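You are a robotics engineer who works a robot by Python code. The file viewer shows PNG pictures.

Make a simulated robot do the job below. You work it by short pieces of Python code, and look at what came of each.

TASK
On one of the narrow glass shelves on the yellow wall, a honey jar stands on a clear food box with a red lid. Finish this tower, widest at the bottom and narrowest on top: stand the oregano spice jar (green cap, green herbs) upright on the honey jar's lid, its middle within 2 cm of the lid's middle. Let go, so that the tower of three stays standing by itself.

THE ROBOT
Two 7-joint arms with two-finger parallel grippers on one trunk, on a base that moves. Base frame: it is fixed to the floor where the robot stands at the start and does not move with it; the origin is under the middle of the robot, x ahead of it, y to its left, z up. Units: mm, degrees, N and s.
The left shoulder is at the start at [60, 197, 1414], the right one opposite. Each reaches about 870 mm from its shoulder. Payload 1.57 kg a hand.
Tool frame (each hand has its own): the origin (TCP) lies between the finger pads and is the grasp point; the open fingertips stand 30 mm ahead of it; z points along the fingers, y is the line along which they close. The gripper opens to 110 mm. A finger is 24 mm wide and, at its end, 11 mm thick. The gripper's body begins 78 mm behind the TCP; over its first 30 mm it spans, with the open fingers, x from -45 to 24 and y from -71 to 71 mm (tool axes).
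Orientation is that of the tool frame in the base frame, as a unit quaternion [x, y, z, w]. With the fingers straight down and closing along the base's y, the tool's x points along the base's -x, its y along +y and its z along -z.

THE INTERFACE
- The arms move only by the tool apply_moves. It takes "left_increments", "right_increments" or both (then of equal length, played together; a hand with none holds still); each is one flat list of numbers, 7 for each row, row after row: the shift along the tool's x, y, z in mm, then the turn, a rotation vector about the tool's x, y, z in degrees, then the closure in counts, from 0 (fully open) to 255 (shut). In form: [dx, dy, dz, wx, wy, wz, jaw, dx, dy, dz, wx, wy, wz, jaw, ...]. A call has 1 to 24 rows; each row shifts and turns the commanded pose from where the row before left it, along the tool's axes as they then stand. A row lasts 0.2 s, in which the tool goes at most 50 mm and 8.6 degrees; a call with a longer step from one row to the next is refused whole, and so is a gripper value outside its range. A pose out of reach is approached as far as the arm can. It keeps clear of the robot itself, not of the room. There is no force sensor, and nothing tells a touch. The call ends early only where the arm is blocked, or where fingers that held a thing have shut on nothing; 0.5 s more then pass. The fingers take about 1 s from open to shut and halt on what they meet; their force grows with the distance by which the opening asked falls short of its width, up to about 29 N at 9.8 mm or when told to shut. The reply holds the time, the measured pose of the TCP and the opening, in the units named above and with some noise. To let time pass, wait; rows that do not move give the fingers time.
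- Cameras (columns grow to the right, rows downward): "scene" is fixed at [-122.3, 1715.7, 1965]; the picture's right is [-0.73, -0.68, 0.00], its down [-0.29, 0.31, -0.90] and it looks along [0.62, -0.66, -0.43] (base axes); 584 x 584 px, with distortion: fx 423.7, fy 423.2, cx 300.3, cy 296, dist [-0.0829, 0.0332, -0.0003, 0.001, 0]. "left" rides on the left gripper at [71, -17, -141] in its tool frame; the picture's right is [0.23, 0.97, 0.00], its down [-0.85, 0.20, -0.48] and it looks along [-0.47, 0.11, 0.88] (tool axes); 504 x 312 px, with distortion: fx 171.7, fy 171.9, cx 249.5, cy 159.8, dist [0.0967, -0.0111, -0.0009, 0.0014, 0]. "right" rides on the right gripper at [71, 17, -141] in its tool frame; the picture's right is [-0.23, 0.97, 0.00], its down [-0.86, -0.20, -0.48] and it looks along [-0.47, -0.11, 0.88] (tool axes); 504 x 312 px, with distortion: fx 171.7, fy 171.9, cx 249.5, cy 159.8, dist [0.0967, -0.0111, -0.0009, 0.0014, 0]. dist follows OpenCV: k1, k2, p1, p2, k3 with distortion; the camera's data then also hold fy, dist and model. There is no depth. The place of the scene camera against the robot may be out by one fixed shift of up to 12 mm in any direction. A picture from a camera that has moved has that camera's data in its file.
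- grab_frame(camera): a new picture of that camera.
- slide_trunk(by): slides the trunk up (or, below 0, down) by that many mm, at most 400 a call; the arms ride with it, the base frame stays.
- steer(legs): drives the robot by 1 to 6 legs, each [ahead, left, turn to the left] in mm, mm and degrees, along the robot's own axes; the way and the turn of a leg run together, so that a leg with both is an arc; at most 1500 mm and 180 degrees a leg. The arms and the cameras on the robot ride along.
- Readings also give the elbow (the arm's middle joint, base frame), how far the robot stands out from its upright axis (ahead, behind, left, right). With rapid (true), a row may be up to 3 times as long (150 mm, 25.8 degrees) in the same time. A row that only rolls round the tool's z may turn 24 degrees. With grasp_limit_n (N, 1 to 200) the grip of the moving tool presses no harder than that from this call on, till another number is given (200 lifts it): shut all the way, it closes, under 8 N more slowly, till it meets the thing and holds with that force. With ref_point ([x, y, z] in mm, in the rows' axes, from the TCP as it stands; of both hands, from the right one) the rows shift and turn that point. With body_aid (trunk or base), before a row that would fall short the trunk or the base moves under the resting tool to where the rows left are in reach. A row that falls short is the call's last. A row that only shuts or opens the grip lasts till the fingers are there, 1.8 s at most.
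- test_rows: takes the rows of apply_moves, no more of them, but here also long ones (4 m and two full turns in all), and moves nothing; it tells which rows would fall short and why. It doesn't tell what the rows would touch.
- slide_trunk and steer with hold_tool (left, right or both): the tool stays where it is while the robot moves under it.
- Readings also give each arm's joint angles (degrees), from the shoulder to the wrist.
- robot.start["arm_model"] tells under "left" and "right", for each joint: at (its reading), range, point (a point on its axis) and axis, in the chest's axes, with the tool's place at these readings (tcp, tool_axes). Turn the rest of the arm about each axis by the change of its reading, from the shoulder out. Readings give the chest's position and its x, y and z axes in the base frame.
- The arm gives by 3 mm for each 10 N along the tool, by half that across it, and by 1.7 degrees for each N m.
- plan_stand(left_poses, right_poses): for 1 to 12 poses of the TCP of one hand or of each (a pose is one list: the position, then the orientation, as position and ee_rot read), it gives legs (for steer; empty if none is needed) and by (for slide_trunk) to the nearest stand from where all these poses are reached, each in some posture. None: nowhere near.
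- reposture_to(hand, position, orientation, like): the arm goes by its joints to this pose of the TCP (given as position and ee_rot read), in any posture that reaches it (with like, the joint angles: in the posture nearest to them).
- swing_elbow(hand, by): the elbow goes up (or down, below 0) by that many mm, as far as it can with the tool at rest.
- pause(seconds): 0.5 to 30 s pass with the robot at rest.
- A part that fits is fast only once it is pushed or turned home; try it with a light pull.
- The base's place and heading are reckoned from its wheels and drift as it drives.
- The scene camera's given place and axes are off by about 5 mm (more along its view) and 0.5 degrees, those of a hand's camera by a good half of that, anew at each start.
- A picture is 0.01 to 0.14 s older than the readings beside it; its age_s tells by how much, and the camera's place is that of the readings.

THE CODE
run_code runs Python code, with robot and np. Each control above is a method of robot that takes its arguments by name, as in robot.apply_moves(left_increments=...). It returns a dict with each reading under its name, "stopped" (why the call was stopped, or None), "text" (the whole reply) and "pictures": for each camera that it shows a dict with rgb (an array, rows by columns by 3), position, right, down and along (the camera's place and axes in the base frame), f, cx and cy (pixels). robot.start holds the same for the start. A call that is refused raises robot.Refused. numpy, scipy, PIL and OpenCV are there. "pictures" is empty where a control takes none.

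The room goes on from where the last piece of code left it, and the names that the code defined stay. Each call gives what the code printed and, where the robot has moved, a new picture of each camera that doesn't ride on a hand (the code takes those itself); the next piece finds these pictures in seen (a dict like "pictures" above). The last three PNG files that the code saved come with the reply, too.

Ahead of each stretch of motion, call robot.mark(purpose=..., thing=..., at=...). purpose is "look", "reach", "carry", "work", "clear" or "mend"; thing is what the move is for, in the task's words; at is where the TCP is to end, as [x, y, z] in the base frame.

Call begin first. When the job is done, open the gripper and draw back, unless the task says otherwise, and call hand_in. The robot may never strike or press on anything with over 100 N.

Request:
begin()

```text
The code runs in /workdir/runs/start0.
time_s: 0.0
left_position: [437.6, 106.2, 1483.8]
left_ee_rot: [0.0, 1.0, 0.0, -0.002]
left_width: 109.8
left_joint angles: [-12.9, 7.4, 0.7, 87.0, -0.1, 85.6, 13.7]
left_elbow: [132.8, 184.8, 1718.3]
right_position: [400.5, -205.0, 1510.5]
right_ee_rot: [0.0, 1.0, 0.0, 0.0]
right_width: 109.9
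right_joint angles: [-25.2, -1.5, -25.9, 92.2, -0.6, 89.1, -0.7]
right_elbow: [88.4, -201.8, 1727.2]
trunk travel left (down, up): [-909.0, 81.0]
robot x, y, heading: [-3.7, 2.4, 0.2]
stands out: [483.0, 290.0, 277.0, 287.0]
chest position: [2.9, -0.5, 1413.5]
chest axes: [[1.0, 0.0, -0.0016], [0.0, 1.0, 0.0003], [0.0016, -0.0003, 1.0]]
at 0 s; pictures: scene
```

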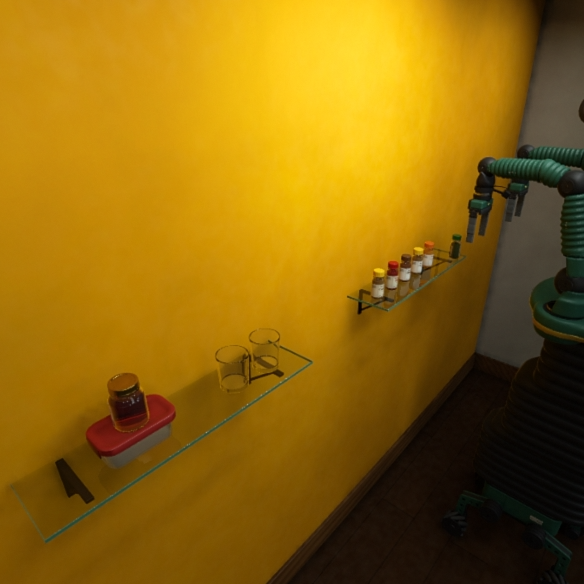

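```python
import numpy as np, cv2
from PIL import Image
print(robot.start.keys())
print(robot.start['arm_model'])
s=robot.start['pictures']['scene']
print({k:v for k,v in s.items() if k!='rgb'})
L=robot.grab_frame(camera='left'); R=robot.grab_frame(camera='right')
print(L['text'])
def sv(p,name,k=2,box=None):
    im=Image.fromarray(p['rgb'] if isinstance(p,dict) else p)
    if box: im=im.crop(box)
    im=im.resize((im.width*k,im.height*k),Image.BICUBIC); im.save(name)
l0=L['pictures']['left']; r0=R['pictures']['right']
print({k:v for k,v in l0.items() if k!='rgb'})
sv(s,'s.png',2); sv(l0,'l.png',3); sv(r0,'r.png',3)
```

```text
dict_keys(['stopped', 'text', 'time_s', 'left_position', 'left_ee_rot', 'left_width', 'left_joint angles', 'left_elbow', 'right_position', 'right_ee_rot', 'right_width', 'right_joint angles', 'right_elbow', 'trunk travel left (down, up)', 'robot x, y, heading', 'stands out', 'chest position', 'chest axes', 'pictures', 'arm_model'])
{'left': {'at': [-12.93, 7.38, 0.73, 87.04, -0.11, 85.56, 13.65], 'range': [[-129.0, 129.0], [-18.0, 155.0], [-147.0, 147.0], [2.0, 147.0], [-164.0, 164.0], [-115.0, 115.0], [-172.0, 172.0]], 'point': [[57.9, 197.6, -99.0], [57.7, 197.6, 1.0], [69.2, 195.0, 93.4], [130.3, 180.5, 304.6], [228.9, 156.6, 332.5], [432.7, 107.1, 316.7], [432.9, 107.1, 246.7]], 'axis': [[-0.0016, 0.0003, 1.0], [0.2237, 0.9747, 0.0001], [-0.1235, 0.0284, -0.9919], [0.236, 0.9718, -0.0016], [-0.969, 0.2354, 0.0753], [0.2361, 0.9717, 0.0003], [-0.0022, 0.0003, 1.0]], 'slides': [False, False, False, False, False, False, False], 'tcp': [433.2, 107.0, 73.7], 'tool_axes': [[-1.0, 0.0, -0.0022], [0.0, 1.0, -0.0003], [0.0022, -0.0003, -1.0]]}, 'right': {'at': [-25.18, -1.45, -25.87, 92.2, -0.65, 89.06, -0.7], 'range': [[-129.0, 129.0], [-18.0, 155.0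], [-147.0, 147.0], [2.0, 147.0], [-164.0, 164.0], [-115.0, 115.0], [-172.0, 172.0]], 'point': [[57.9, -196.8, -98.9], [57.7, -196.7, 1.1], [55.4, -197.7, 94.3], [85.6, -200.4, 312.5], [185.1, -202.0, 346.6], [395.4, -204.5, 343.7], [395.6, -204.5, 273.7]], 'axis': [[0.0016, -0.0003, -1.0], [-0.4255, 0.905, -0.001], [-0.0246, -0.0105, 0.9996], [0.012, 0.9999, 0.0108], [0.9998, -0.0118, -0.0139], [0.0118, 0.9999, -0.0006], [0.0024, -0.0006, -1.0]], 'slides': [False, False, False, False, False, False, False], 'tcp': [396.0, -204.6, 100.7], 'tool_axes': [[-1.0, -0.0004, -0.0024], [-0.0004, 1.0, -0.0006], [0.0024, -0.0006, -1.0]]}}
{'position': array([-122.3, 1715.7, 1965. ]), 'right': array([-0.7306, -0.6828,  0.    ]), 'down': array([-0.2925,  0.313 , -0.9036]), 'along': array([ 0.617 , -0.6602, -0.4283]), 'f': 423.7, 'cx': 300.3, 'cy': 296.0, 'fy': 423.2, 'dist': array([-0.0829,  0.0332, -0.0003,  0.001 ,  0.    ]), 'model': 'radial', 'age_s': 0.026}
taken
{'position': array([ 365.6,   89.4, 1625.9]), 'right': array([-0.2269,  0.974 ,  0.001 ]), 'down': array([0.8558, 0.1989, 0.4776]), 'along': array([ 0.4649,  0.1092, -0.8786]), 'f': 171.7, 'cx': 249.5, 'cy': 159.8, 'fy': 171.9, 'dist': array([ 0.0967, -0.0111, -0.0009,  0.0014,  0.    ]), 'model': 'radial', 'age_s': 0.019}
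at 0 s; pictures: s.png, l.png, r.png
```

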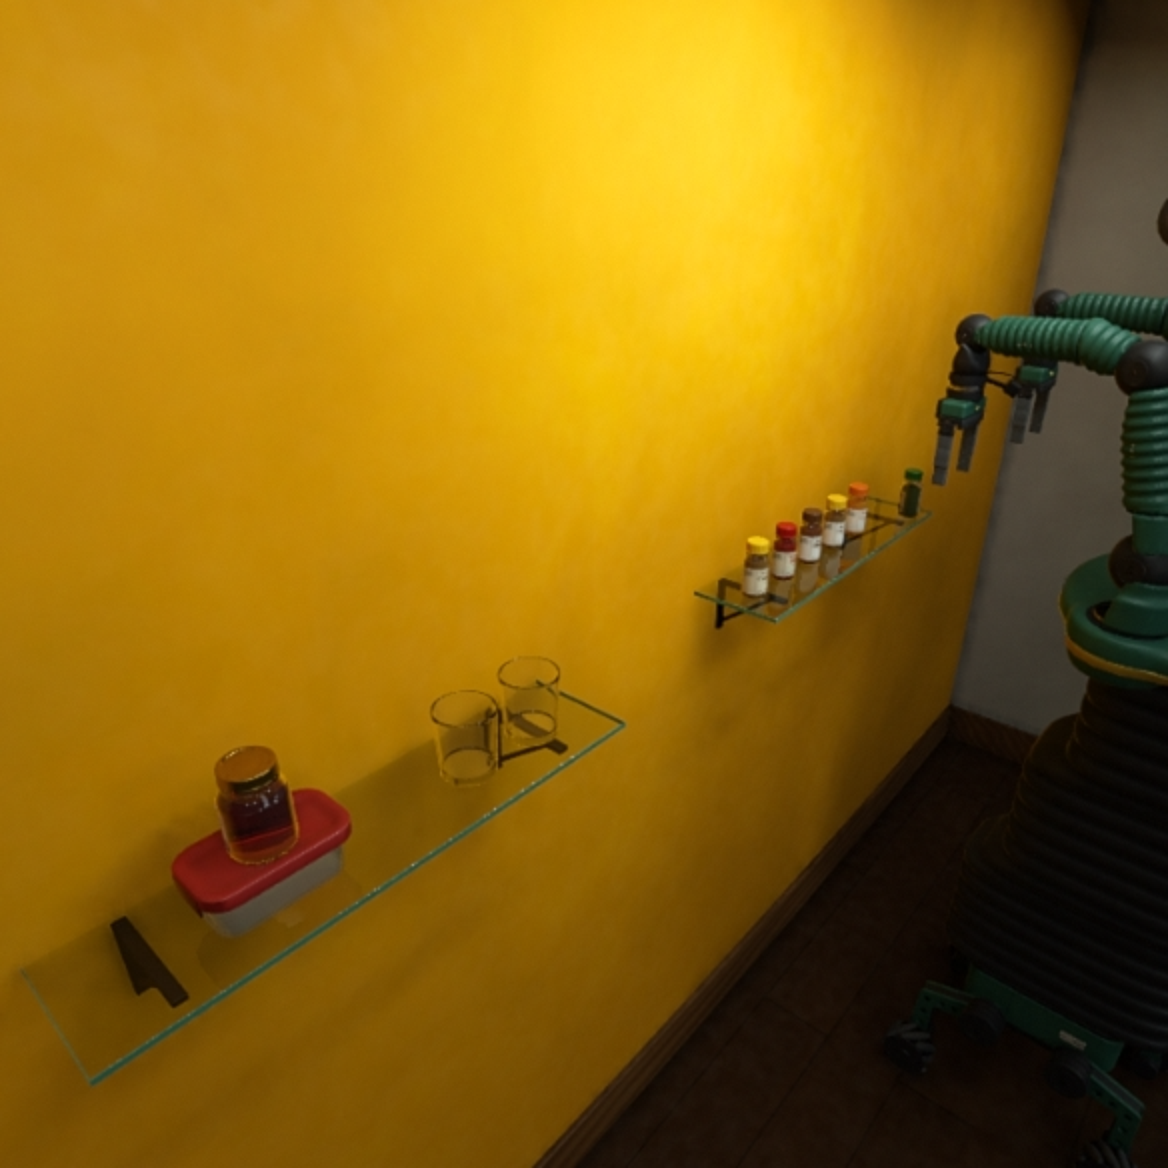

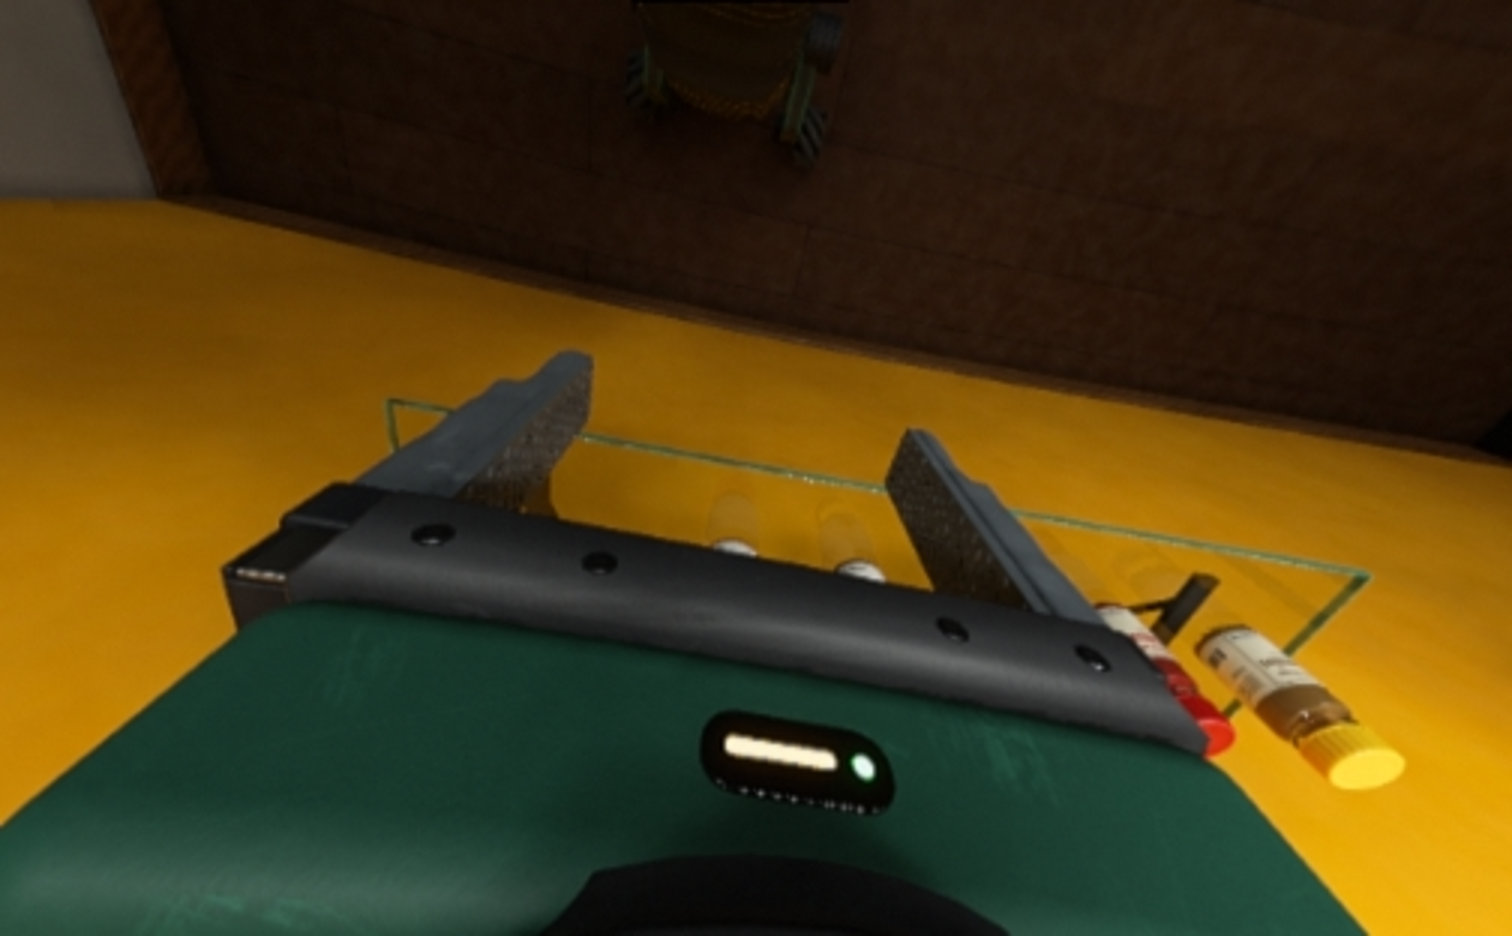

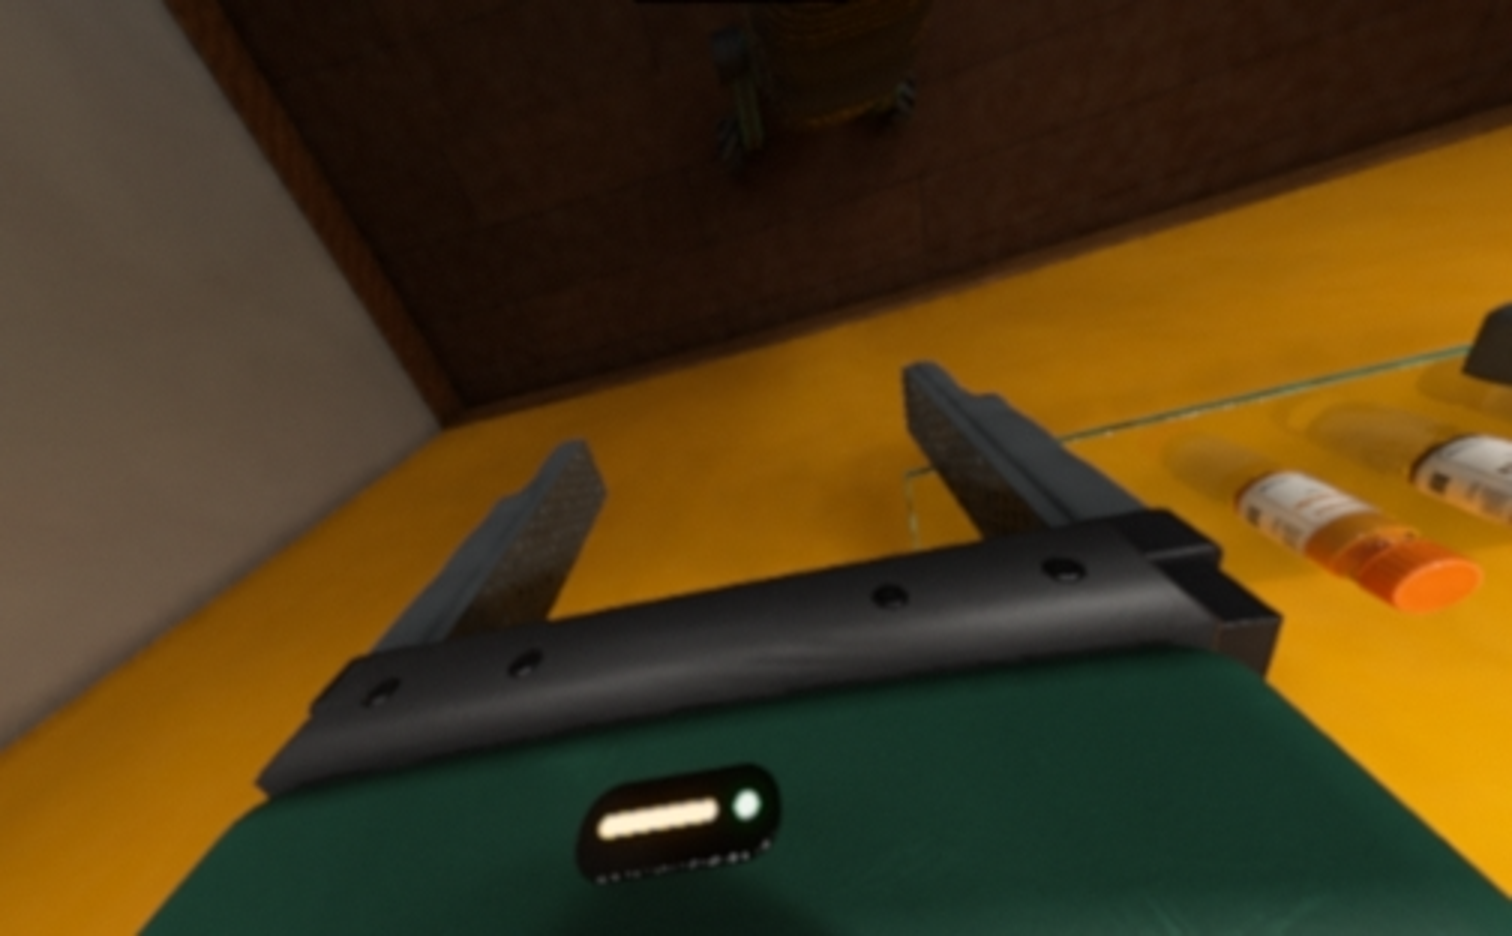

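```python
def ray(p,u,v):
    K=np.array([[p['f'],0,p['cx']],[0,p.get('fy',p['f']),p['cy']],[0,0,1]])
    xy=cv2.undistortPointsIter(np.array([[[u,v]]],float),K,np.array(p['dist'],float),None,None,(3,100,1e-9))[0,0]
    d=xy[0]*np.array(p['right'])+xy[1]*np.array(p['down'])+np.array(p['along'])
    return np.array(p['position'],float),d/np.linalg.norm(d)
def proj(p,X):
    X=np.atleast_2d(X)-p['position']
    c=np.stack([X@p['right'],X@p['down'],X@p['along']],1)
    K=np.array([[p['f'],0,p['cx']],[0,p.get('fy',p['f']),p['cy']],[0,0,1]])
    return cv2.projectPoints(c,np.zeros(3),np.zeros(3),K,np.array(p['dist'],float))[0][:,0]
def tri(*rs):
    A=np.zeros((3,3));b=np.zeros(3)
    for o,d in rs:
        M=np.eye(3)-np.outer(d,d);A+=M;b+=M@o
    X=np.linalg.solve(A,b)
    return X.round(1),[round(float(np.linalg.norm(np.cross(X-o,d))),1) for o,d in rs]
def rk(p,u,v,k,x0=0,y0=0): return ray(p,x0+(u+.5)/k-.5,y0+(v+.5)/k-.5)
def pl(r,ax,val):
    o,d=r; return (o+d*(val-o[ax])/d[ax]).round(1)
print('yellow',tri(rk(s,757,541,2),rk(l0,1367,766,3)))
print('corner+',tri(rk(s,775,621,2),rk(l0,1368,575,3)))
print('corner-',tri(rk(s,931,514,2),rk(l0,391,402,3),rk(r0,908,474,3)))
print('orange',tri(rk(s,858,486,2),rk(r0,1437,585,3)))
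print('floor corner',pl(rk(s,950,735,2),2,0),pl(rk(r0,470,405,3),2,0),pl(rk(s,570,1165,2),2,0))
sv(s,'a.png',8,(340,215,480,325)); sv(s,'b.png',8,(70,360,200,480))
```

```text
yellow (array([ 603.1,  534.2, 1408.4]), [12.3, 12.3])
corner+ (array([ 522.4,  584.9, 1303.4]), [10.0, 10.0])
corner- (array([ 544. , -110.7, 1301.9]), [15.8, 9.4, 7.4])
orange (array([ 620.5,  132.6, 1409. ]), [12.3, 12.3])
floor corner [  760.5 -1291.6     0. ] [  719.7 -1232.8     0. ] [693.7 947.   -0. ]
at 0 s; pictures: a.png, b.png
```

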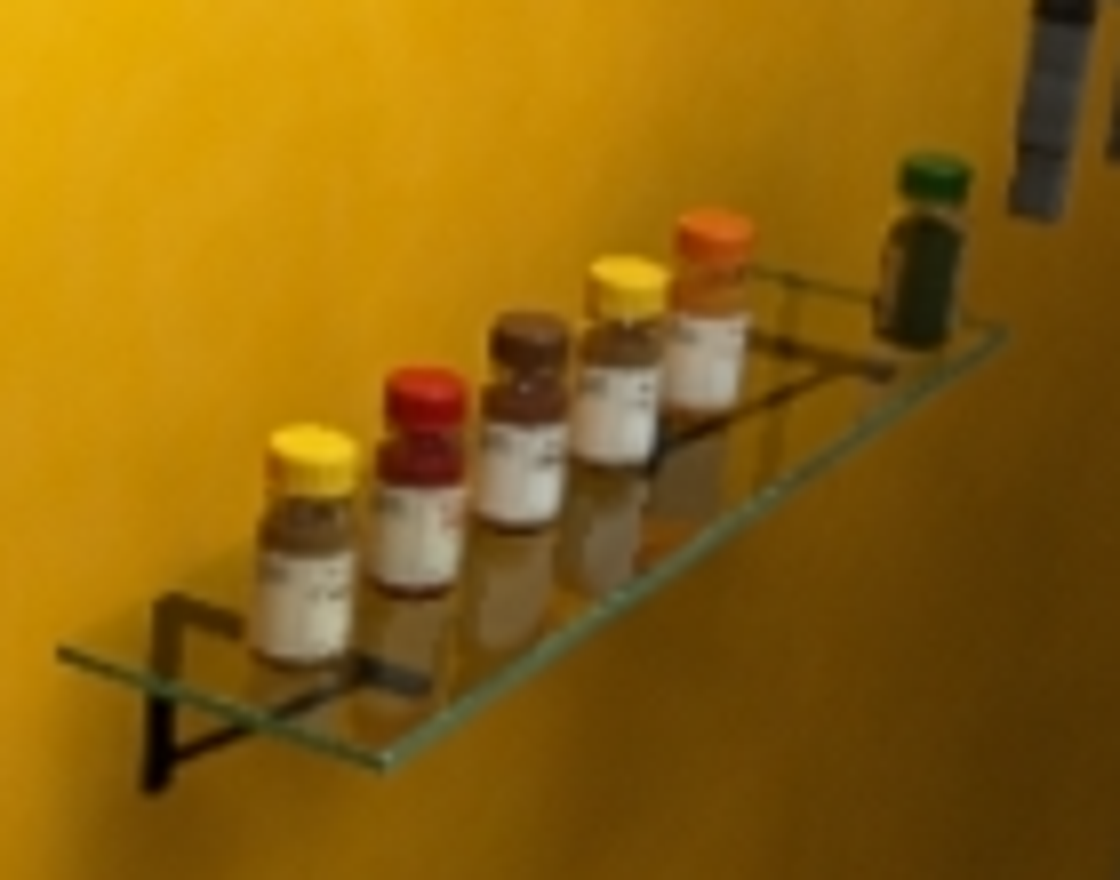

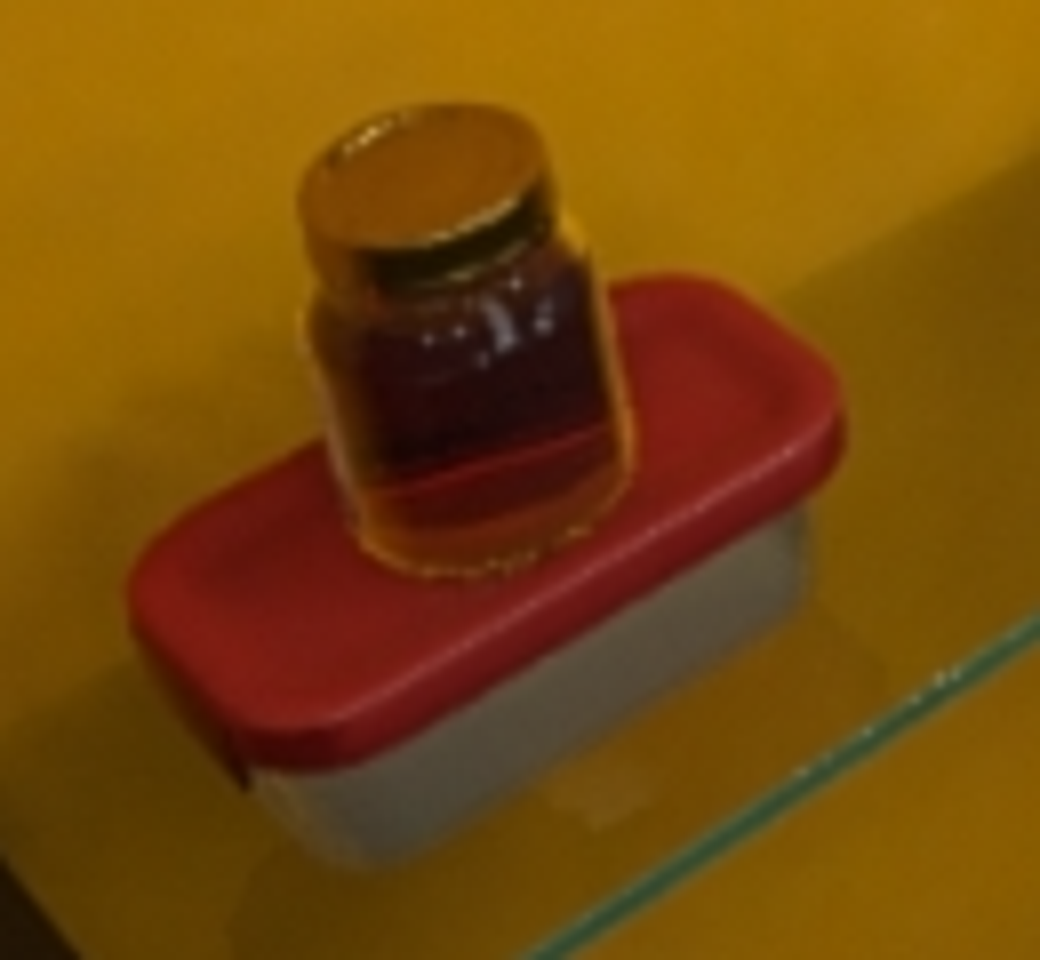

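```python
print('LR corner-',tri(rk(l0,391,402,3),rk(r0,908,474,3)))
A=lambda u,v: rk(s,u,v,8,340,215)
B=lambda u,v: rk(s,u,v,8,70,360)
for z in (1290,1300,1310):
    print(z,[pl(A(*q),2,z) for q in [(58,652),(385,765),(1005,332),(750,268)]], 'green base',pl(A(915,335),2,z))
    print('  L',pl(rk(l0,391,402,3),2,z),pl(rk(l0,1368,575,3),2,z),pl(rk(l0,800,474,3),2,z),' R',pl(rk(r0,908,474,3),2,z),pl(rk(r0,1460,350,3),2,z))
for z in (1200,1250,1300,1350):
    print(z,[pl(rk(s,*q,2),2,z) for q in [(22,970),(93,1082),(624,723),(540,682)]])
# floor line
for q in [(948,737),(760,948),(570,1165)]: print(pl(rk(s,*q,2),2,0))
for q in [(215,195),(800,325),(1480,445)]: print('L',pl(rk(l0,*q,3),2,0))
for q in [(468,405),(900,282),(1500,105)]: print('R',pl(rk(r0,*q,3),2,0))
# project fingertips
im=cv2.resize(s['rgb'][150:260,450:560],None,fx=8,fy=8,interpolation=cv2.INTER_CUBIC).copy()
for h in ('left','right'):
    P=np.array(robot.start[h+'_position'])
    for dy in (-60,60):
        u,v=proj(s,P+[0,dy,-30])[0]; cv2.circle(im,(int((u-450+.5)*8),int((v-150+.5)*8)),4,(255,0,255),-1)
Image.fromarray(im).save('a.png')
```

```text
LR corner- (array([ 541. , -112.8, 1291.1]), [1.6, 1.6])
1290 [array([ 723.3,  557.5, 1290. ]), array([ 548.8,  551.8, 1290. ]), array([ 582.8, -176.5, 1290. ]), array([ 748. , -177.7, 1290. ])] green base [ 619.7 -134.  1290. ]
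  L [ 539.8 -112.9 1290. ] [ 517.8  595.1 1290. ] [ 529.7  166.2 1290. ]  R [ 543.5 -112.5 1290. ] [ 531.4  222.3 1290. ]
1300 [array([ 710.7,  574.6, 1300. ]), array([ 538.8,  569.1, 1300. ]), array([ 572.4, -148.5, 1300. ]), array([ 735.1, -149.7, 1300. ])] green base [ 608.7 -106.6 1300. ]
  L [ 534.6 -106.9 1300. ] [ 513.3  580.1 1300. ] [ 524.8  163.9 1300. ]  R [ 537.6 -114.7 1300. ] [ 525.8  210.9 1300. ]
1310 [array([ 698.2,  591.8, 1310. ]), array([ 528.9,  586.3, 1310. ]), array([ 561.9, -120.5, 1310. ]), array([ 722.3, -121.6, 1310. ])] green base [ 597.7  -79.2 1310. ]
  L [ 529.4 -100.8 1310. ] [ 508.8  565.  1310. ] [ 519.9  161.6 1310. ]  R [ 531.7 -116.8 1310. ] [ 520.2  199.5 1310. ]
1200 [array([ 780.5, 1693.1, 1200. ]), array([ 582.5, 1683.6, 1200. ]), array([ 621.3,  866.6, 1200. ]), array([ 810.3,  872.3, 1200. ])]
1250 [array([ 721.5, 1694.6, 1250. ]), array([ 536.5, 1685.7, 1250. ]), array([ 572.7,  922.1, 1250. ]), array([ 749.3,  927.4, 1250. ])]
1300 [array([ 662.5, 1696.1, 1300. ]), array([ 490.4, 1687.8, 1300. ]), array([ 524.1,  977.6, 1300. ]), array([ 688.4,  982.5, 1300. ])]
1350 [array([ 603.5, 1697.5, 1350. ]), array([ 444.3, 1689.9, 1350. ]), array([ 475.5, 1033.1, 1350. ]), array([ 627.4, 1037.6, 1350. ])]
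[  760.9 -1272.5    -0. ]
[729.5 131.2   0. ]
[693.7 947.   -0. ]
L [  726.3 -1239.      0. ]
L [664.5 319.2   0. ]
L [ 597.6 2457.7    0. ]
R [  718.3 -1239.     -0. ]
R [653.9 188.6   0. ]
R [ 626.1 1547.8   -0. ]
at 0 s; pictures: a.png
```

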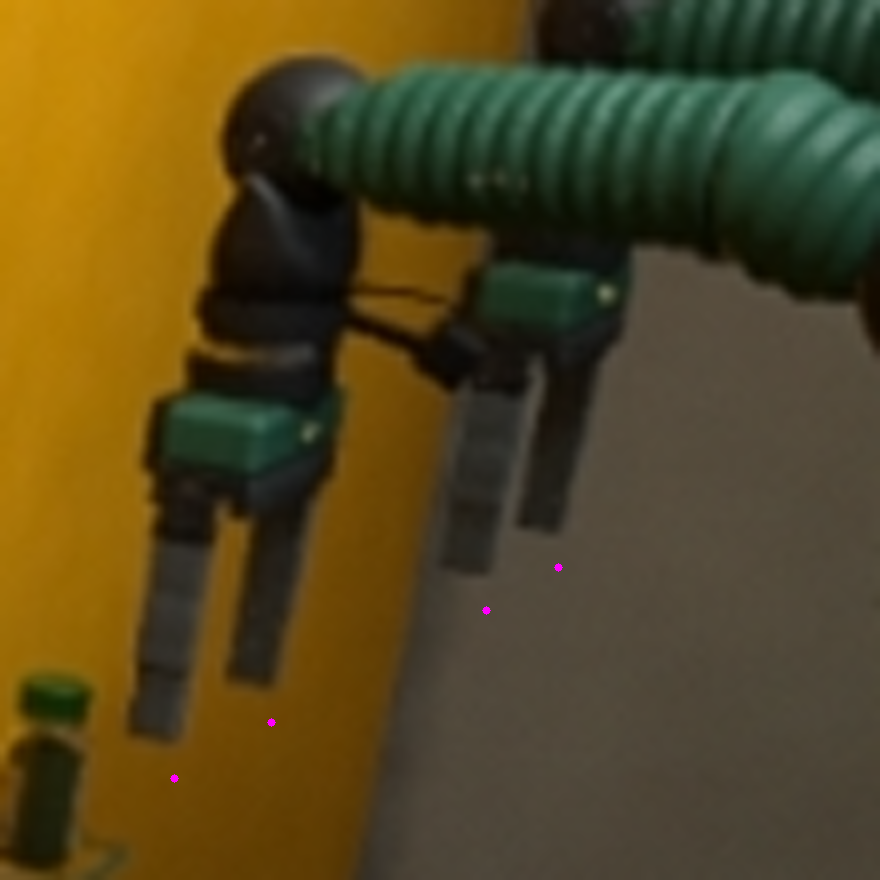

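```python
from scipy.optimize import least_squares
from scipy.spatial.transform import Rotation as Rot, Slerp
def adj(p,x):
    q=dict(p); Rm=Rot.from_rotvec(np.radians(x[3:6])).as_matrix()
    q['position']=np.array(p['position'])+x[:3]
    for k in('right','down','along'): q[k]=Rm@np.array(p[k])
    return q
px=lambda u,v,k,x0=0,y0=0: np.array([x0+(u+.5)/k-.5,y0+(v+.5)/k-.5])
PL=np.array(robot.start['left_position']);PR=np.array(robot.start['right_position'])
known=[(PL+[0,60,-30],px(153,737,8,450,150)),(PL+[0,-60,-30],px(251,683,8,450,150)),(PR+[0,60,-30],px(465,571,8,450,150)),(PR+[0,-60,-30],px(539,528,8,450,150))]
obs=[{'s':px(313,440,8,340,215),'l':px(1367,766,3)},
     {'s':px(385,765,8,340,215),'l':px(1368,575,3)},
     {'s':px(1005,332,8,340,215),'l':px(391,402,3),'r':px(908,474,3)},
     {'s':px(716,220,8,340,215),'r':px(1437,585,3)}]
X0=np.array([[603,534,1408],[522,585,1300],[544,-110,1300],[620,132,1409]],float)
def res(x):
    c={'s':adj(s,x[:6]),'l':adj(l0,x[6:12]),'r':adj(r0,x[12:18])}
    X=x[18:].reshape(-1,3); r=[]
    for P,u in known: r+=list((proj(c['s'],P)[0]-u)/0.5)
    for P,o in zip(X,obs):
        for k,u in o.items(): r+=list((proj(c[k],P)[0]-u)/0.6)
    r+=list(x[:3]/8)+list(x[3:6]/.5)+list(x[6:9]/3)+list(x[9:12]/.35)+list(x[12:15]/3)+list(x[15:18]/.35)
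    r+=[(X[1,2]-X[2,2])/1,(X[0,2]-X[3,2])/2]
    return np.array(r)
o=least_squares(res,np.r_[np.zeros(18),X0.ravel()])
print(o.x[:18].round(2).reshape(3,6),o.x[18:].reshape(-1,3).round(1),o.fun.round(1))
sx=o.x[:6]; S=adj(s,sx); zs=o.x[18:].reshape(-1,3)[1:3,2].mean()
A=lambda u,v: rk(S,u,v,8,340,215)
B=lambda u,v: rk(S,u,v,8,70,360)
print([pl(A(*q),2,zs) for q in [(58,652),(385,765),(1005,332),(750,268)]], 'green base',pl(A(913,335),2,zs+3))
for h in (100,105,110,115): print(h,pl(A(937,163),2,zs+3+h))
for z in (1280,1290,1300,1310):
    print(z,[pl(rk(S,*q,2),2,z) for q in [(22,970),(93,1082),(624,723),(540,682)]])
for z in (1420,1440,1460,1480): print(z,pl(B(424,177),2,z),np.linalg.norm(pl(B(300,205),2,z)-pl(B(546,150),2,z)))
```

```text
[[-1.81  0.3  -6.35  0.23  0.5  -0.26]
 [ 1.51 -0.57  1.44 -0.06 -0.17  0.13]
 [ 0.28  0.59  0.59  0.11 -0.05 -0.02]] [[ 596.7  533.  1401.1]
 [ 516.8  588.5 1294.8]
 [ 541.8 -112.  1294.6]
 [ 612.9  132.6 1401.4]] [ 0.1 -0.1 -0.2 -0.3  0.1 -0.1 -0.2  0.2  0.6  0.9 -0.1  0.6 -0.7 -0.4
 -0.  -0.7  0.5 -0.4 -0.   0.2  0.1 -0.1  0.1  0.4  0.   0.1 -0.2  0.
 -0.8  0.5  1.  -0.5  0.5 -0.2  0.5 -0.2 -0.5  0.4  0.1  0.2  0.2  0.3
 -0.1 -0.1  0.2 -0.1]
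[array([ 682.4,  595.6, 1294.7]), array([ 515.1,  588.5, 1294.7]), array([ 541.7, -108.6, 1294.7]), array([ 699.3, -106.6, 1294.7])] green base [ 575.   -58.4 1297.7]
100 [ 577.9  -59.8 1397.7]
105 [ 571.7  -44.  1402.7]
110 [ 565.4  -28.1 1407.7]
115 [ 559.2  -12.3 1412.7]
1280 [array([ 662.7, 1695.3, 1280. ]), array([ 490.1, 1687.7, 1280. ]), array([ 518. ,  972.2, 1280. ]), array([ 681.8,  977.9, 1280. ])]
1290 [array([ 651.1, 1695.6, 1290. ]), array([ 481.1, 1688.1, 1290. ]), array([ 508.5,  983.1, 1290. ]), array([ 669.9,  988.8, 1290. ])]
1300 [array([ 639.5, 1696. , 1300. ]), array([ 472. , 1688.5, 1300. ]), array([ 499.1,  994.1, 1300. ]), array([ 658.1,  999.7, 1300. ])]
1310 [array([ 627.9, 1696.3, 1310. ]), array([ 463., 1689., 1310.]), array([ 489.6, 1005.1, 1310. ]), array([ 646.2, 1010.5, 1310. ])]
1420 [ 620.9 1452.3 1420. ] 61.491544134132866
1440 [ 593.2 1462.1 1440. ] 59.167051641940006
1460 [ 565.5 1471.9 1460. ] 56.88233469188836
1480 [ 537.9 1481.7 1480. ] 54.597618995703606
at 0 s; pictures: none, as the robot has not moved
```

```python
def ori(tilt,yaw):
    return Rot.from_euler('z',yaw,degrees=True)*Rot.from_euler('y',-tilt,degrees=True)*Rot.from_quat([0,1,0,0])
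def rows_from(poses,p0,R0,jaw):
    out=[]
    for i,(p,Rr) in enumerate(poses):
        d=R0.inv().apply(p-p0); w=np.degrees((R0.inv()*Rr).as_rotvec())
        out+=[*map(float,d),*map(float,w),float(jaw[i] if hasattr(jaw,'__len__') else jaw)]
        p0,R0=p,Rr
    return out
def path(p0,R0,p1,R1,n,ctrl=None):
    p0=np.array(p0,float);p1=np.array(p1,float)
    sl=Slerp([0,1],Rot.concatenate([R0,R1])); out=[]
    for i in range(1,n+1):
        t=i/n; t=min(1,t*t*(3-2*t))
        pts=[p0]+[np.array(c,float) for c in (ctrl or [])]+[p1]
        while len(pts)>1: pts=[a*(1-t)+b*t for a,b in zip(pts,pts[1:])]
        out.append((pts[0],sl(t)))
    return out
pc=PL.copy(); Rc=Rot.from_quat(robot.start['left_ee_rot'])
Rg=ori(45,-20); G=np.array([576,-58,1358.]); pre=G-Rg.apply([0,0,90])
rows=rows_from(path(pc,Rc,pre,Rg,10),pc,Rc,0)
print(pre,np.round(rows,1).reshape(-1,7))
print(robot.test_rows(left_increments=rows+[0,0,45,0,0,0,0]*2)['text'])
```

```text
[ 516.19832781  -36.23397136 1421.63961031] [[ -2.2  -4.    1.7   0.2  -1.3   0.5   0. ]
 [ -6.  -10.8   4.9   0.6  -3.4   1.4   0. ]
 [ -8.8 -15.5   7.9   0.9  -5.    2.1   0. ]
 [-10.5 -18.3  10.8   1.1  -6.1   2.6   0. ]
 [-10.9 -19.2  13.3   1.2  -6.6   2.8   0. ]
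 [-10.2 -18.4  14.9   1.2  -6.6   2.8   0. ]
 [ -8.5 -16.2  15.    1.1  -6.1   2.6   0. ]
 [ -6.3 -12.8  13.3   0.9  -5.    2.1   0. ]
 [ -3.8  -8.4   9.5   0.6  -3.4   1.4   0. ]
 [ -1.2  -3.    3.6   0.2  -1.3   0.5   0. ]]
every row is in reach
at 0 s; pictures: scene
```

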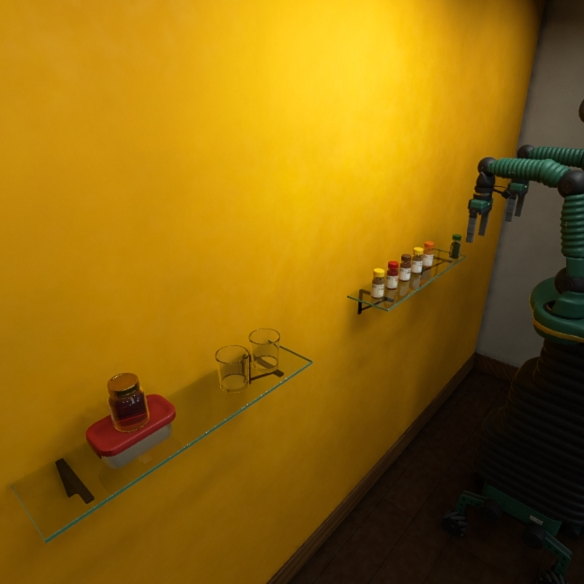

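```python
robot.mark(purpose='reach',thing='oregano spice jar',at=G.tolist())
r=robot.apply_moves(left_increments=rows); print(r['text'])
pc,Rc=pre.copy(),Rg
l1=robot.grab_frame(camera='left')['pictures']['left']; s1=robot.grab_frame(camera='scene')['pictures']['scene']
r1=robot.grab_frame(camera='right')['pictures']['right']
sv(l1,'l.png',3); sv(s1,'a.png',8,(400,170,520,290)); sv(r1,'r.png',2)
print(proj(l1,[[576,-58,1298],[576,-58,1401]])*3)
```

```text
time_s: 3.0
left_position: [516.3, -35.3, 1423.6]
left_ee_rot: [0.159, 0.91, -0.065, 0.377]
left_width: 109.8
left_joint angles: [-24.2, 3.4, 6.9, 116.9, -29.6, 17.1, 36.2]
left_elbow: [108.0, 171.9, 1722.3]
right_position: [400.7, -205.4, 1510.5]
right_ee_rot: [0.0, 1.0, 0.0, -0.001]
right_width: 109.9
right_joint angles: [-25.1, -1.3, -25.9, 92.1, -0.6, 89.1, -0.8]
right_elbow: [90.6, -200.3, 1725.9]
left joints allow a turn about the tool's z of: [210.0, -140.0]
trunk travel left (down, up): [-909.0, 81.0]
robot x, y, heading: [-3.7, 2.4, 0.2]
stands out: [565.0, 290.0, 285.0, 287.0]
chest position: [2.7, -1.0, 1413.5]
chest axes: [[1.0, 0.0, -0.0015], [0.0, 1.0, 0.0006], [0.0015, -0.0006, 1.0]]
[[768.10412    264.83895799]
 [732.98272977 461.61228642]]
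at 3 s; pictures: scene, l.png, a.png, r.png
```

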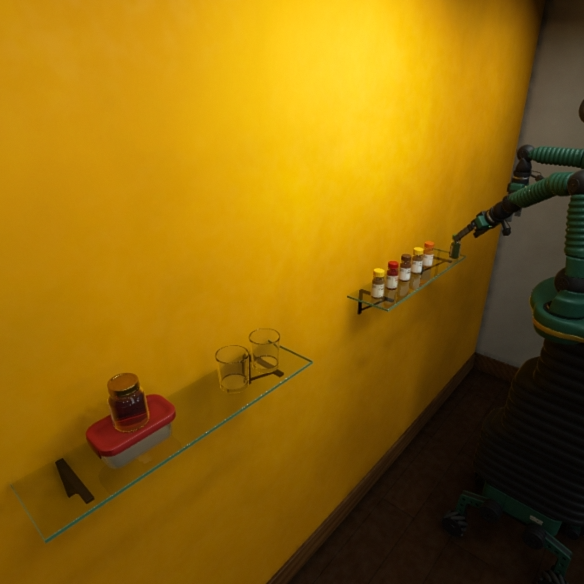

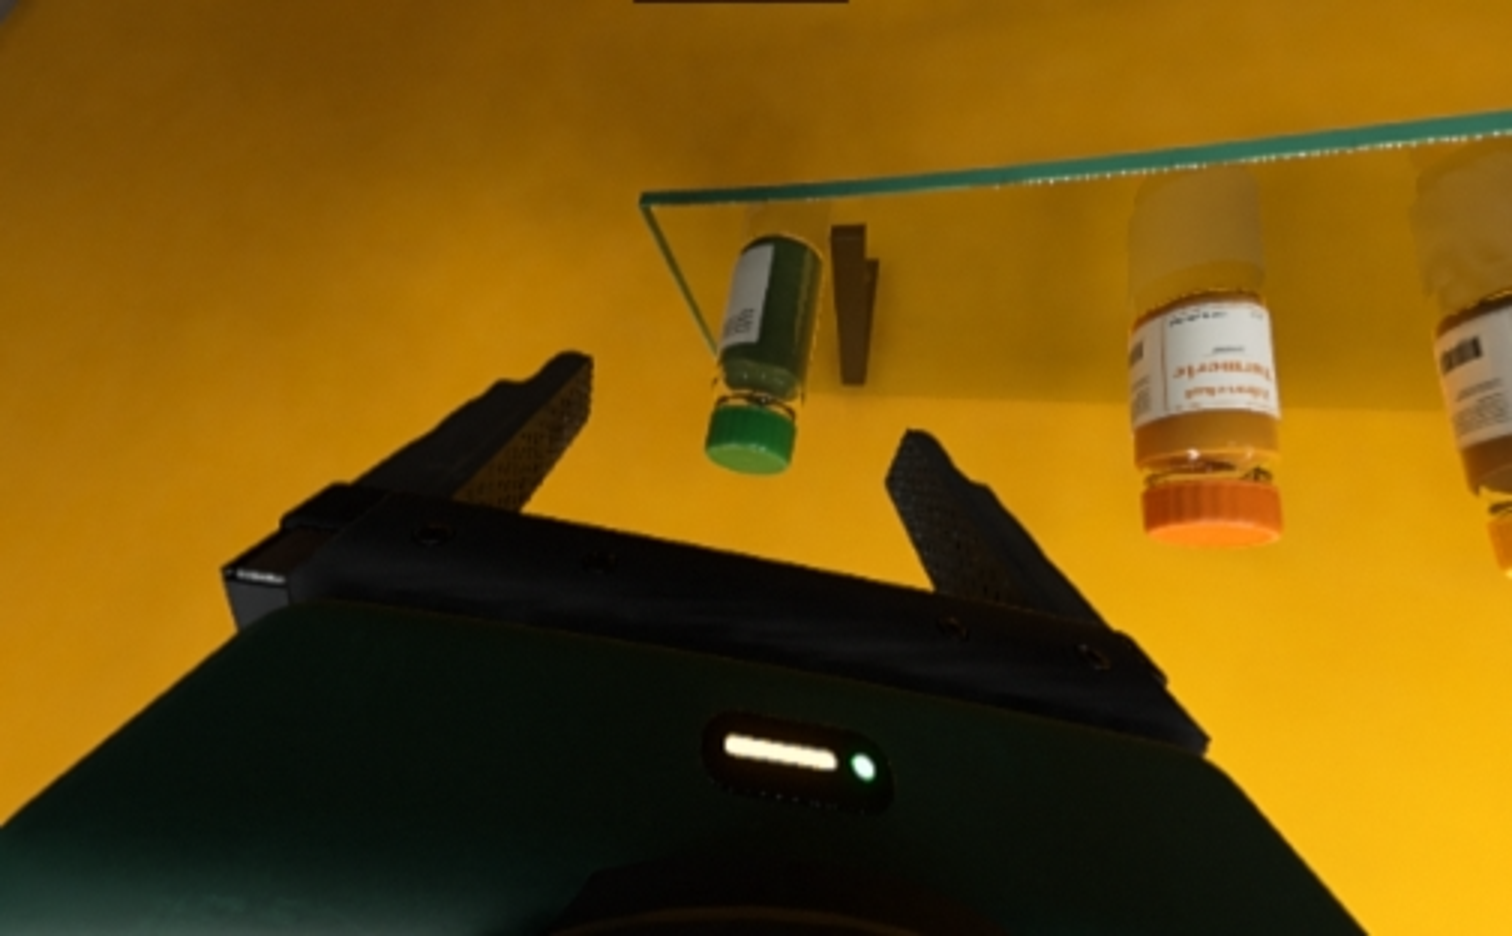

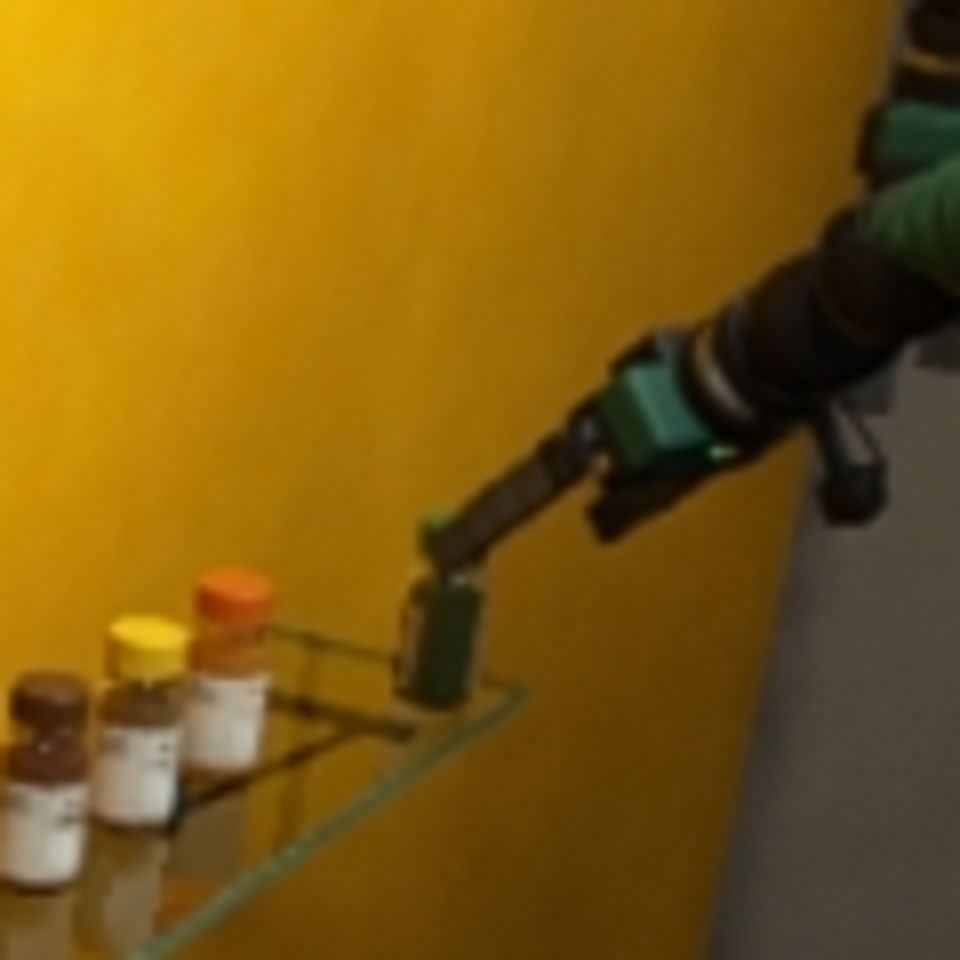

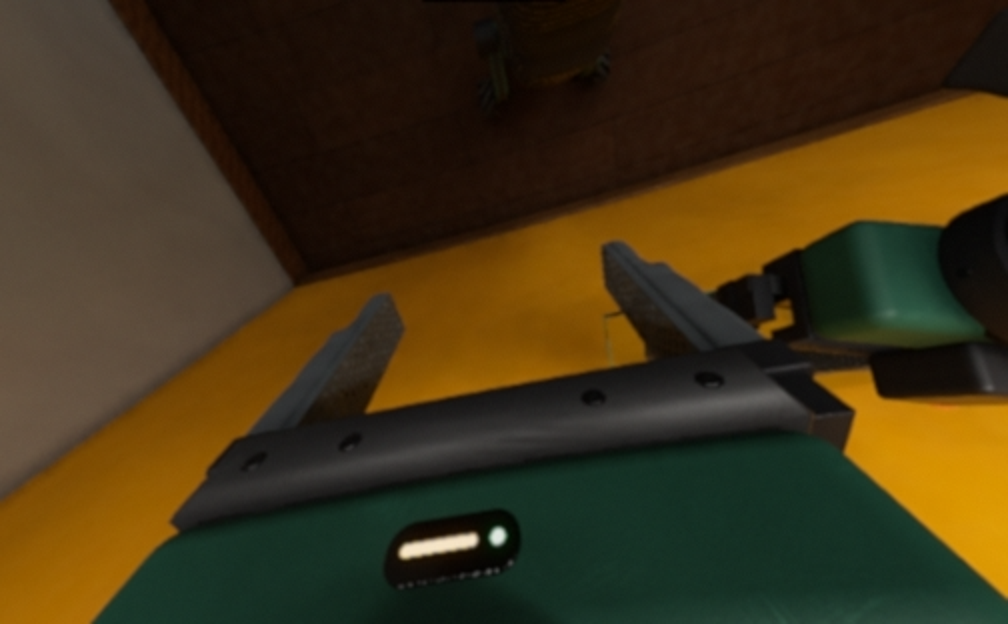

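```python
sv(l1,'a.png',10,(200,55,300,165))
g=(255*(l0['rgb']/255.)**0.6).astype(np.uint8)
sv(g,'b.png',8,(160,100,340,200))
```

```text
at 3 s; pictures: a.png, b.png
```

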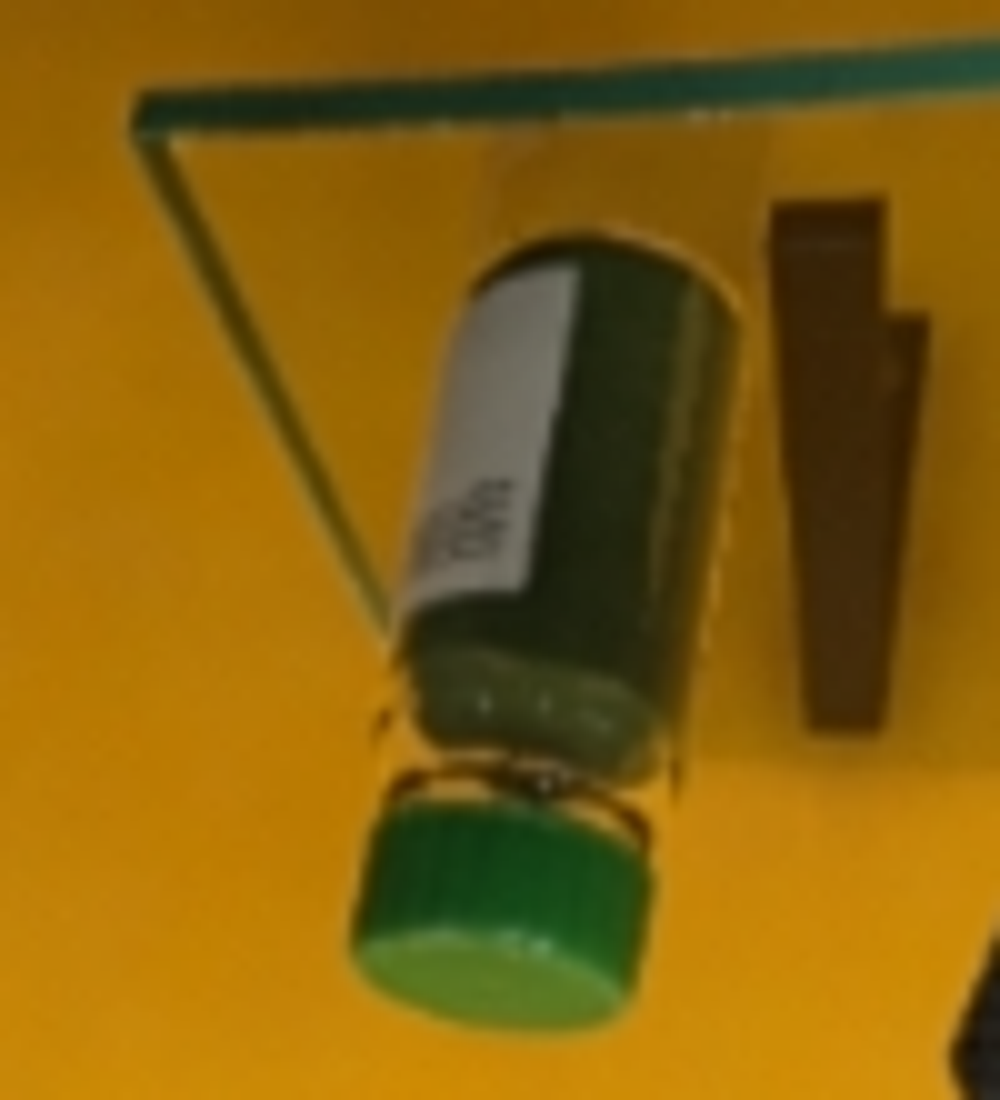

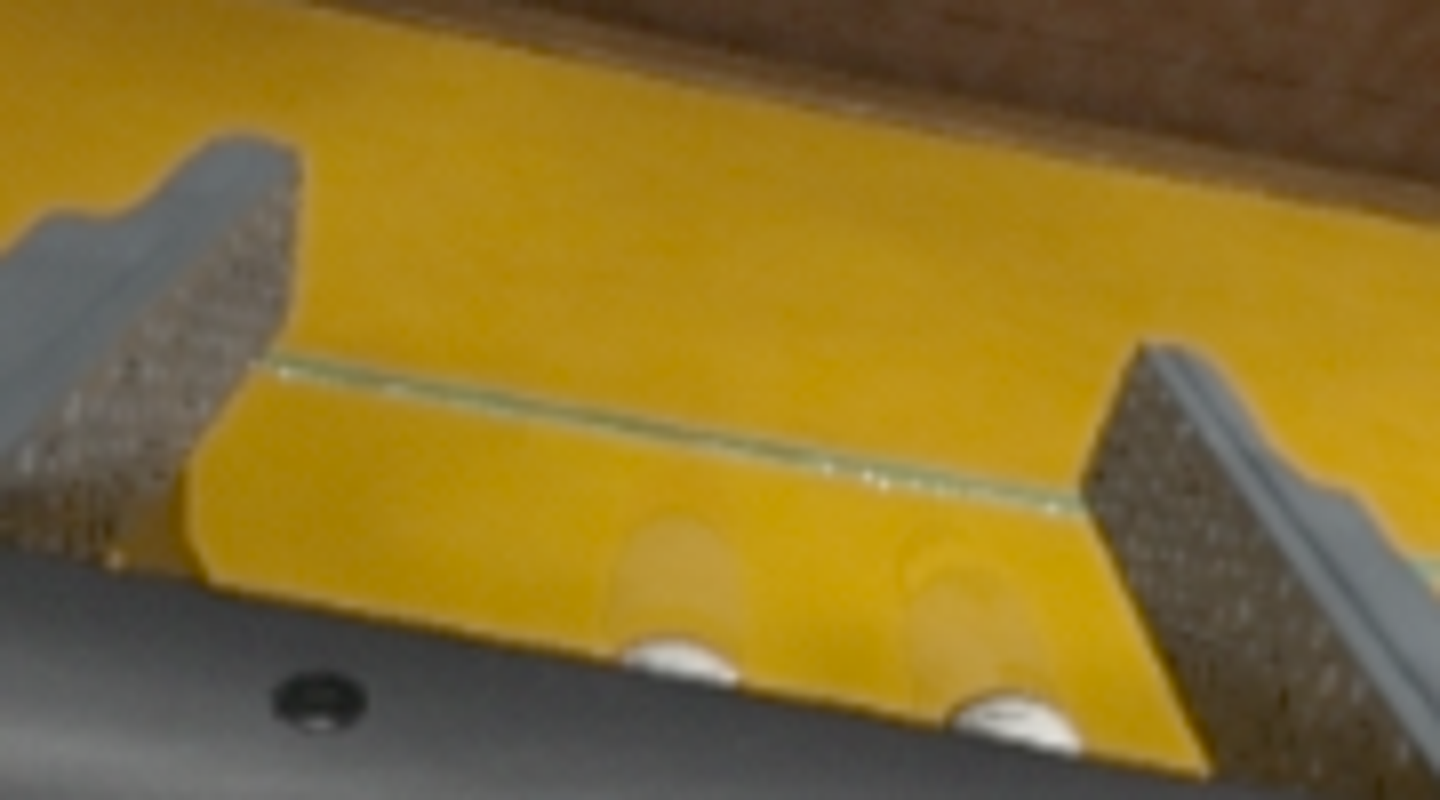

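```python
def adjc(p,x):
    M=np.stack([p['right'],p['down'],p['along']],1)
    return adj(p,np.r_[M@x[:3],M@x[3:6]])
P1=np.array(r['left_position']);R1=Rot.from_quat(r['left_ee_rot'])
tips=[([0,-55,30],px(298,238,8,160,100)),([0,55,30],px(1108,420,8,160,100))]
for t,u in tips: print(proj(l1,P1+R1.apply(t))[0],u)
obs=[{'s':px(313,440,8,340,215),'l':px(1367,766,3)},
     {'s':px(385,765,8,340,215),'l':px(1370,575,3)},
     {'s':px(1005,332,8,340,215),'l':px(389,401,3),'r':px(907,473,3),'l1':px(135,115,10,200,55)},
     {'s':px(716,220,8,340,215),'r':px(1437,585,3),'l1':px(1212,534,3)},
     {'s':px(937,163,8,340,215),'l1':px(492,979,10,200,55)}]
X0=np.array([[603,534,1408],[522,585,1300],[544,-110,1300],[620,132,1409],[576,-58,1400]],float)
def res(x):
    c={'s':adj(s,x[:6]),'l':adjc(l0,x[6:12]),'l1':adjc(l1,x[6:12]),'r':adjc(r0,x[12:18])}
    X=x[18:].reshape(-1,3); r=[]
    for P,u in known: r+=list((proj(c['s'],P)[0]-u)/0.5)
    for t,u in tips: r+=list((proj(c['l1'],P1+R1.apply(t))[0]-u)/1.)
    for P,o in zip(X,obs):
        for k,u in o.items(): r+=list((proj(c[k],P)[0]-u)/0.6)
    r+=list(x[:3]/8)+list(x[3:6]/.5)+list(x[6:9]/3)+list(x[9:12]/.35)+list(x[12:15]/3)+list(x[15:18]/.35)
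    r+=[(X[1,2]-X[2,2])/1,(X[0,2]-X[3,2])/2]
    return np.array(r)
o=least_squares(res,np.r_[np.zeros(18),X0.ravel()])
print(o.x[:18].round(2).reshape(3,6),o.x[18:].reshape(-1,3).round(1),o.fun.round(1))
sx=o.x[:6];lx=o.x[6:12]; X=o.x[18:].reshape(-1,3)
L1=adjc(l1,lx); S=adj(s,sx)
def overlay(p,circs,box,k,name,gamma=1):
    im=cv2.resize((255*(p['rgb'][box[1]:box[3],box[0]:box[2]]/255.)**gamma).astype(np.uint8),None,fx=k,fy=k,interpolation=cv2.INTER_CUBIC).copy()
    for c,rad in circs:
        a=np.linspace(0,2*np.pi,40)
        for u,v in proj(p,np.array(c)+rad*np.c_[np.cos(a),np.sin(a),0*a]):
            cv2.circle(im,(int((u-box[0]+.5)*k),int((v-box[1]+.5)*k)),2,(255,0,255),-1)
    Image.fromarray(im).save(name)
J=X[4]; zs=X[2,2]+3
overlay(L1,[(J,19),([J[0],J[1],zs],21.5),([J[0],J[1],zs+75],21.5)],(200,55,300,165),10,'a.png')
```

```text
[198.95839809 132.41364177] [196.8125 129.3125]
[298.53463279 153.89006866] [298.0625 152.0625]
[[-2.   -0.9  -7.2   0.23  0.44 -0.26]
 [ 1.65  1.88 -0.61 -0.2  -0.11 -0.16]
 [ 1.65  0.69 -0.68 -0.07  0.19  0.01]] [[ 595.9  533.4 1401.8]
 [ 515.9  589.3 1296.1]
 [ 541.4 -111.1 1296. ]
 [ 612.7  134.  1402.4]
 [ 574.3  -50.3 1401.7]] [ 0.1  0.1 -0.2 -0.2  0.1 -0.  -0.2  0.3  1.1  0.6 -0.8 -0.3  0.7  0.9
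 -0.1  0.6 -0.6 -0.4 -0.  -0.6  0.6 -0.6 -0.5  0.7  0.2  0.1  0.3 -0.6
 -0.1  0.4  0.  -0.  -0.  -0.  -0.  -0.3  0.  -0.1 -0.3 -0.1 -0.9  0.5
  0.9 -0.5  0.5  0.6 -0.2 -0.6 -0.3 -0.5  0.5  0.2 -0.2 -0.2  0.5  0.
  0.1 -0.3]
at 3 s; pictures: a.png
```

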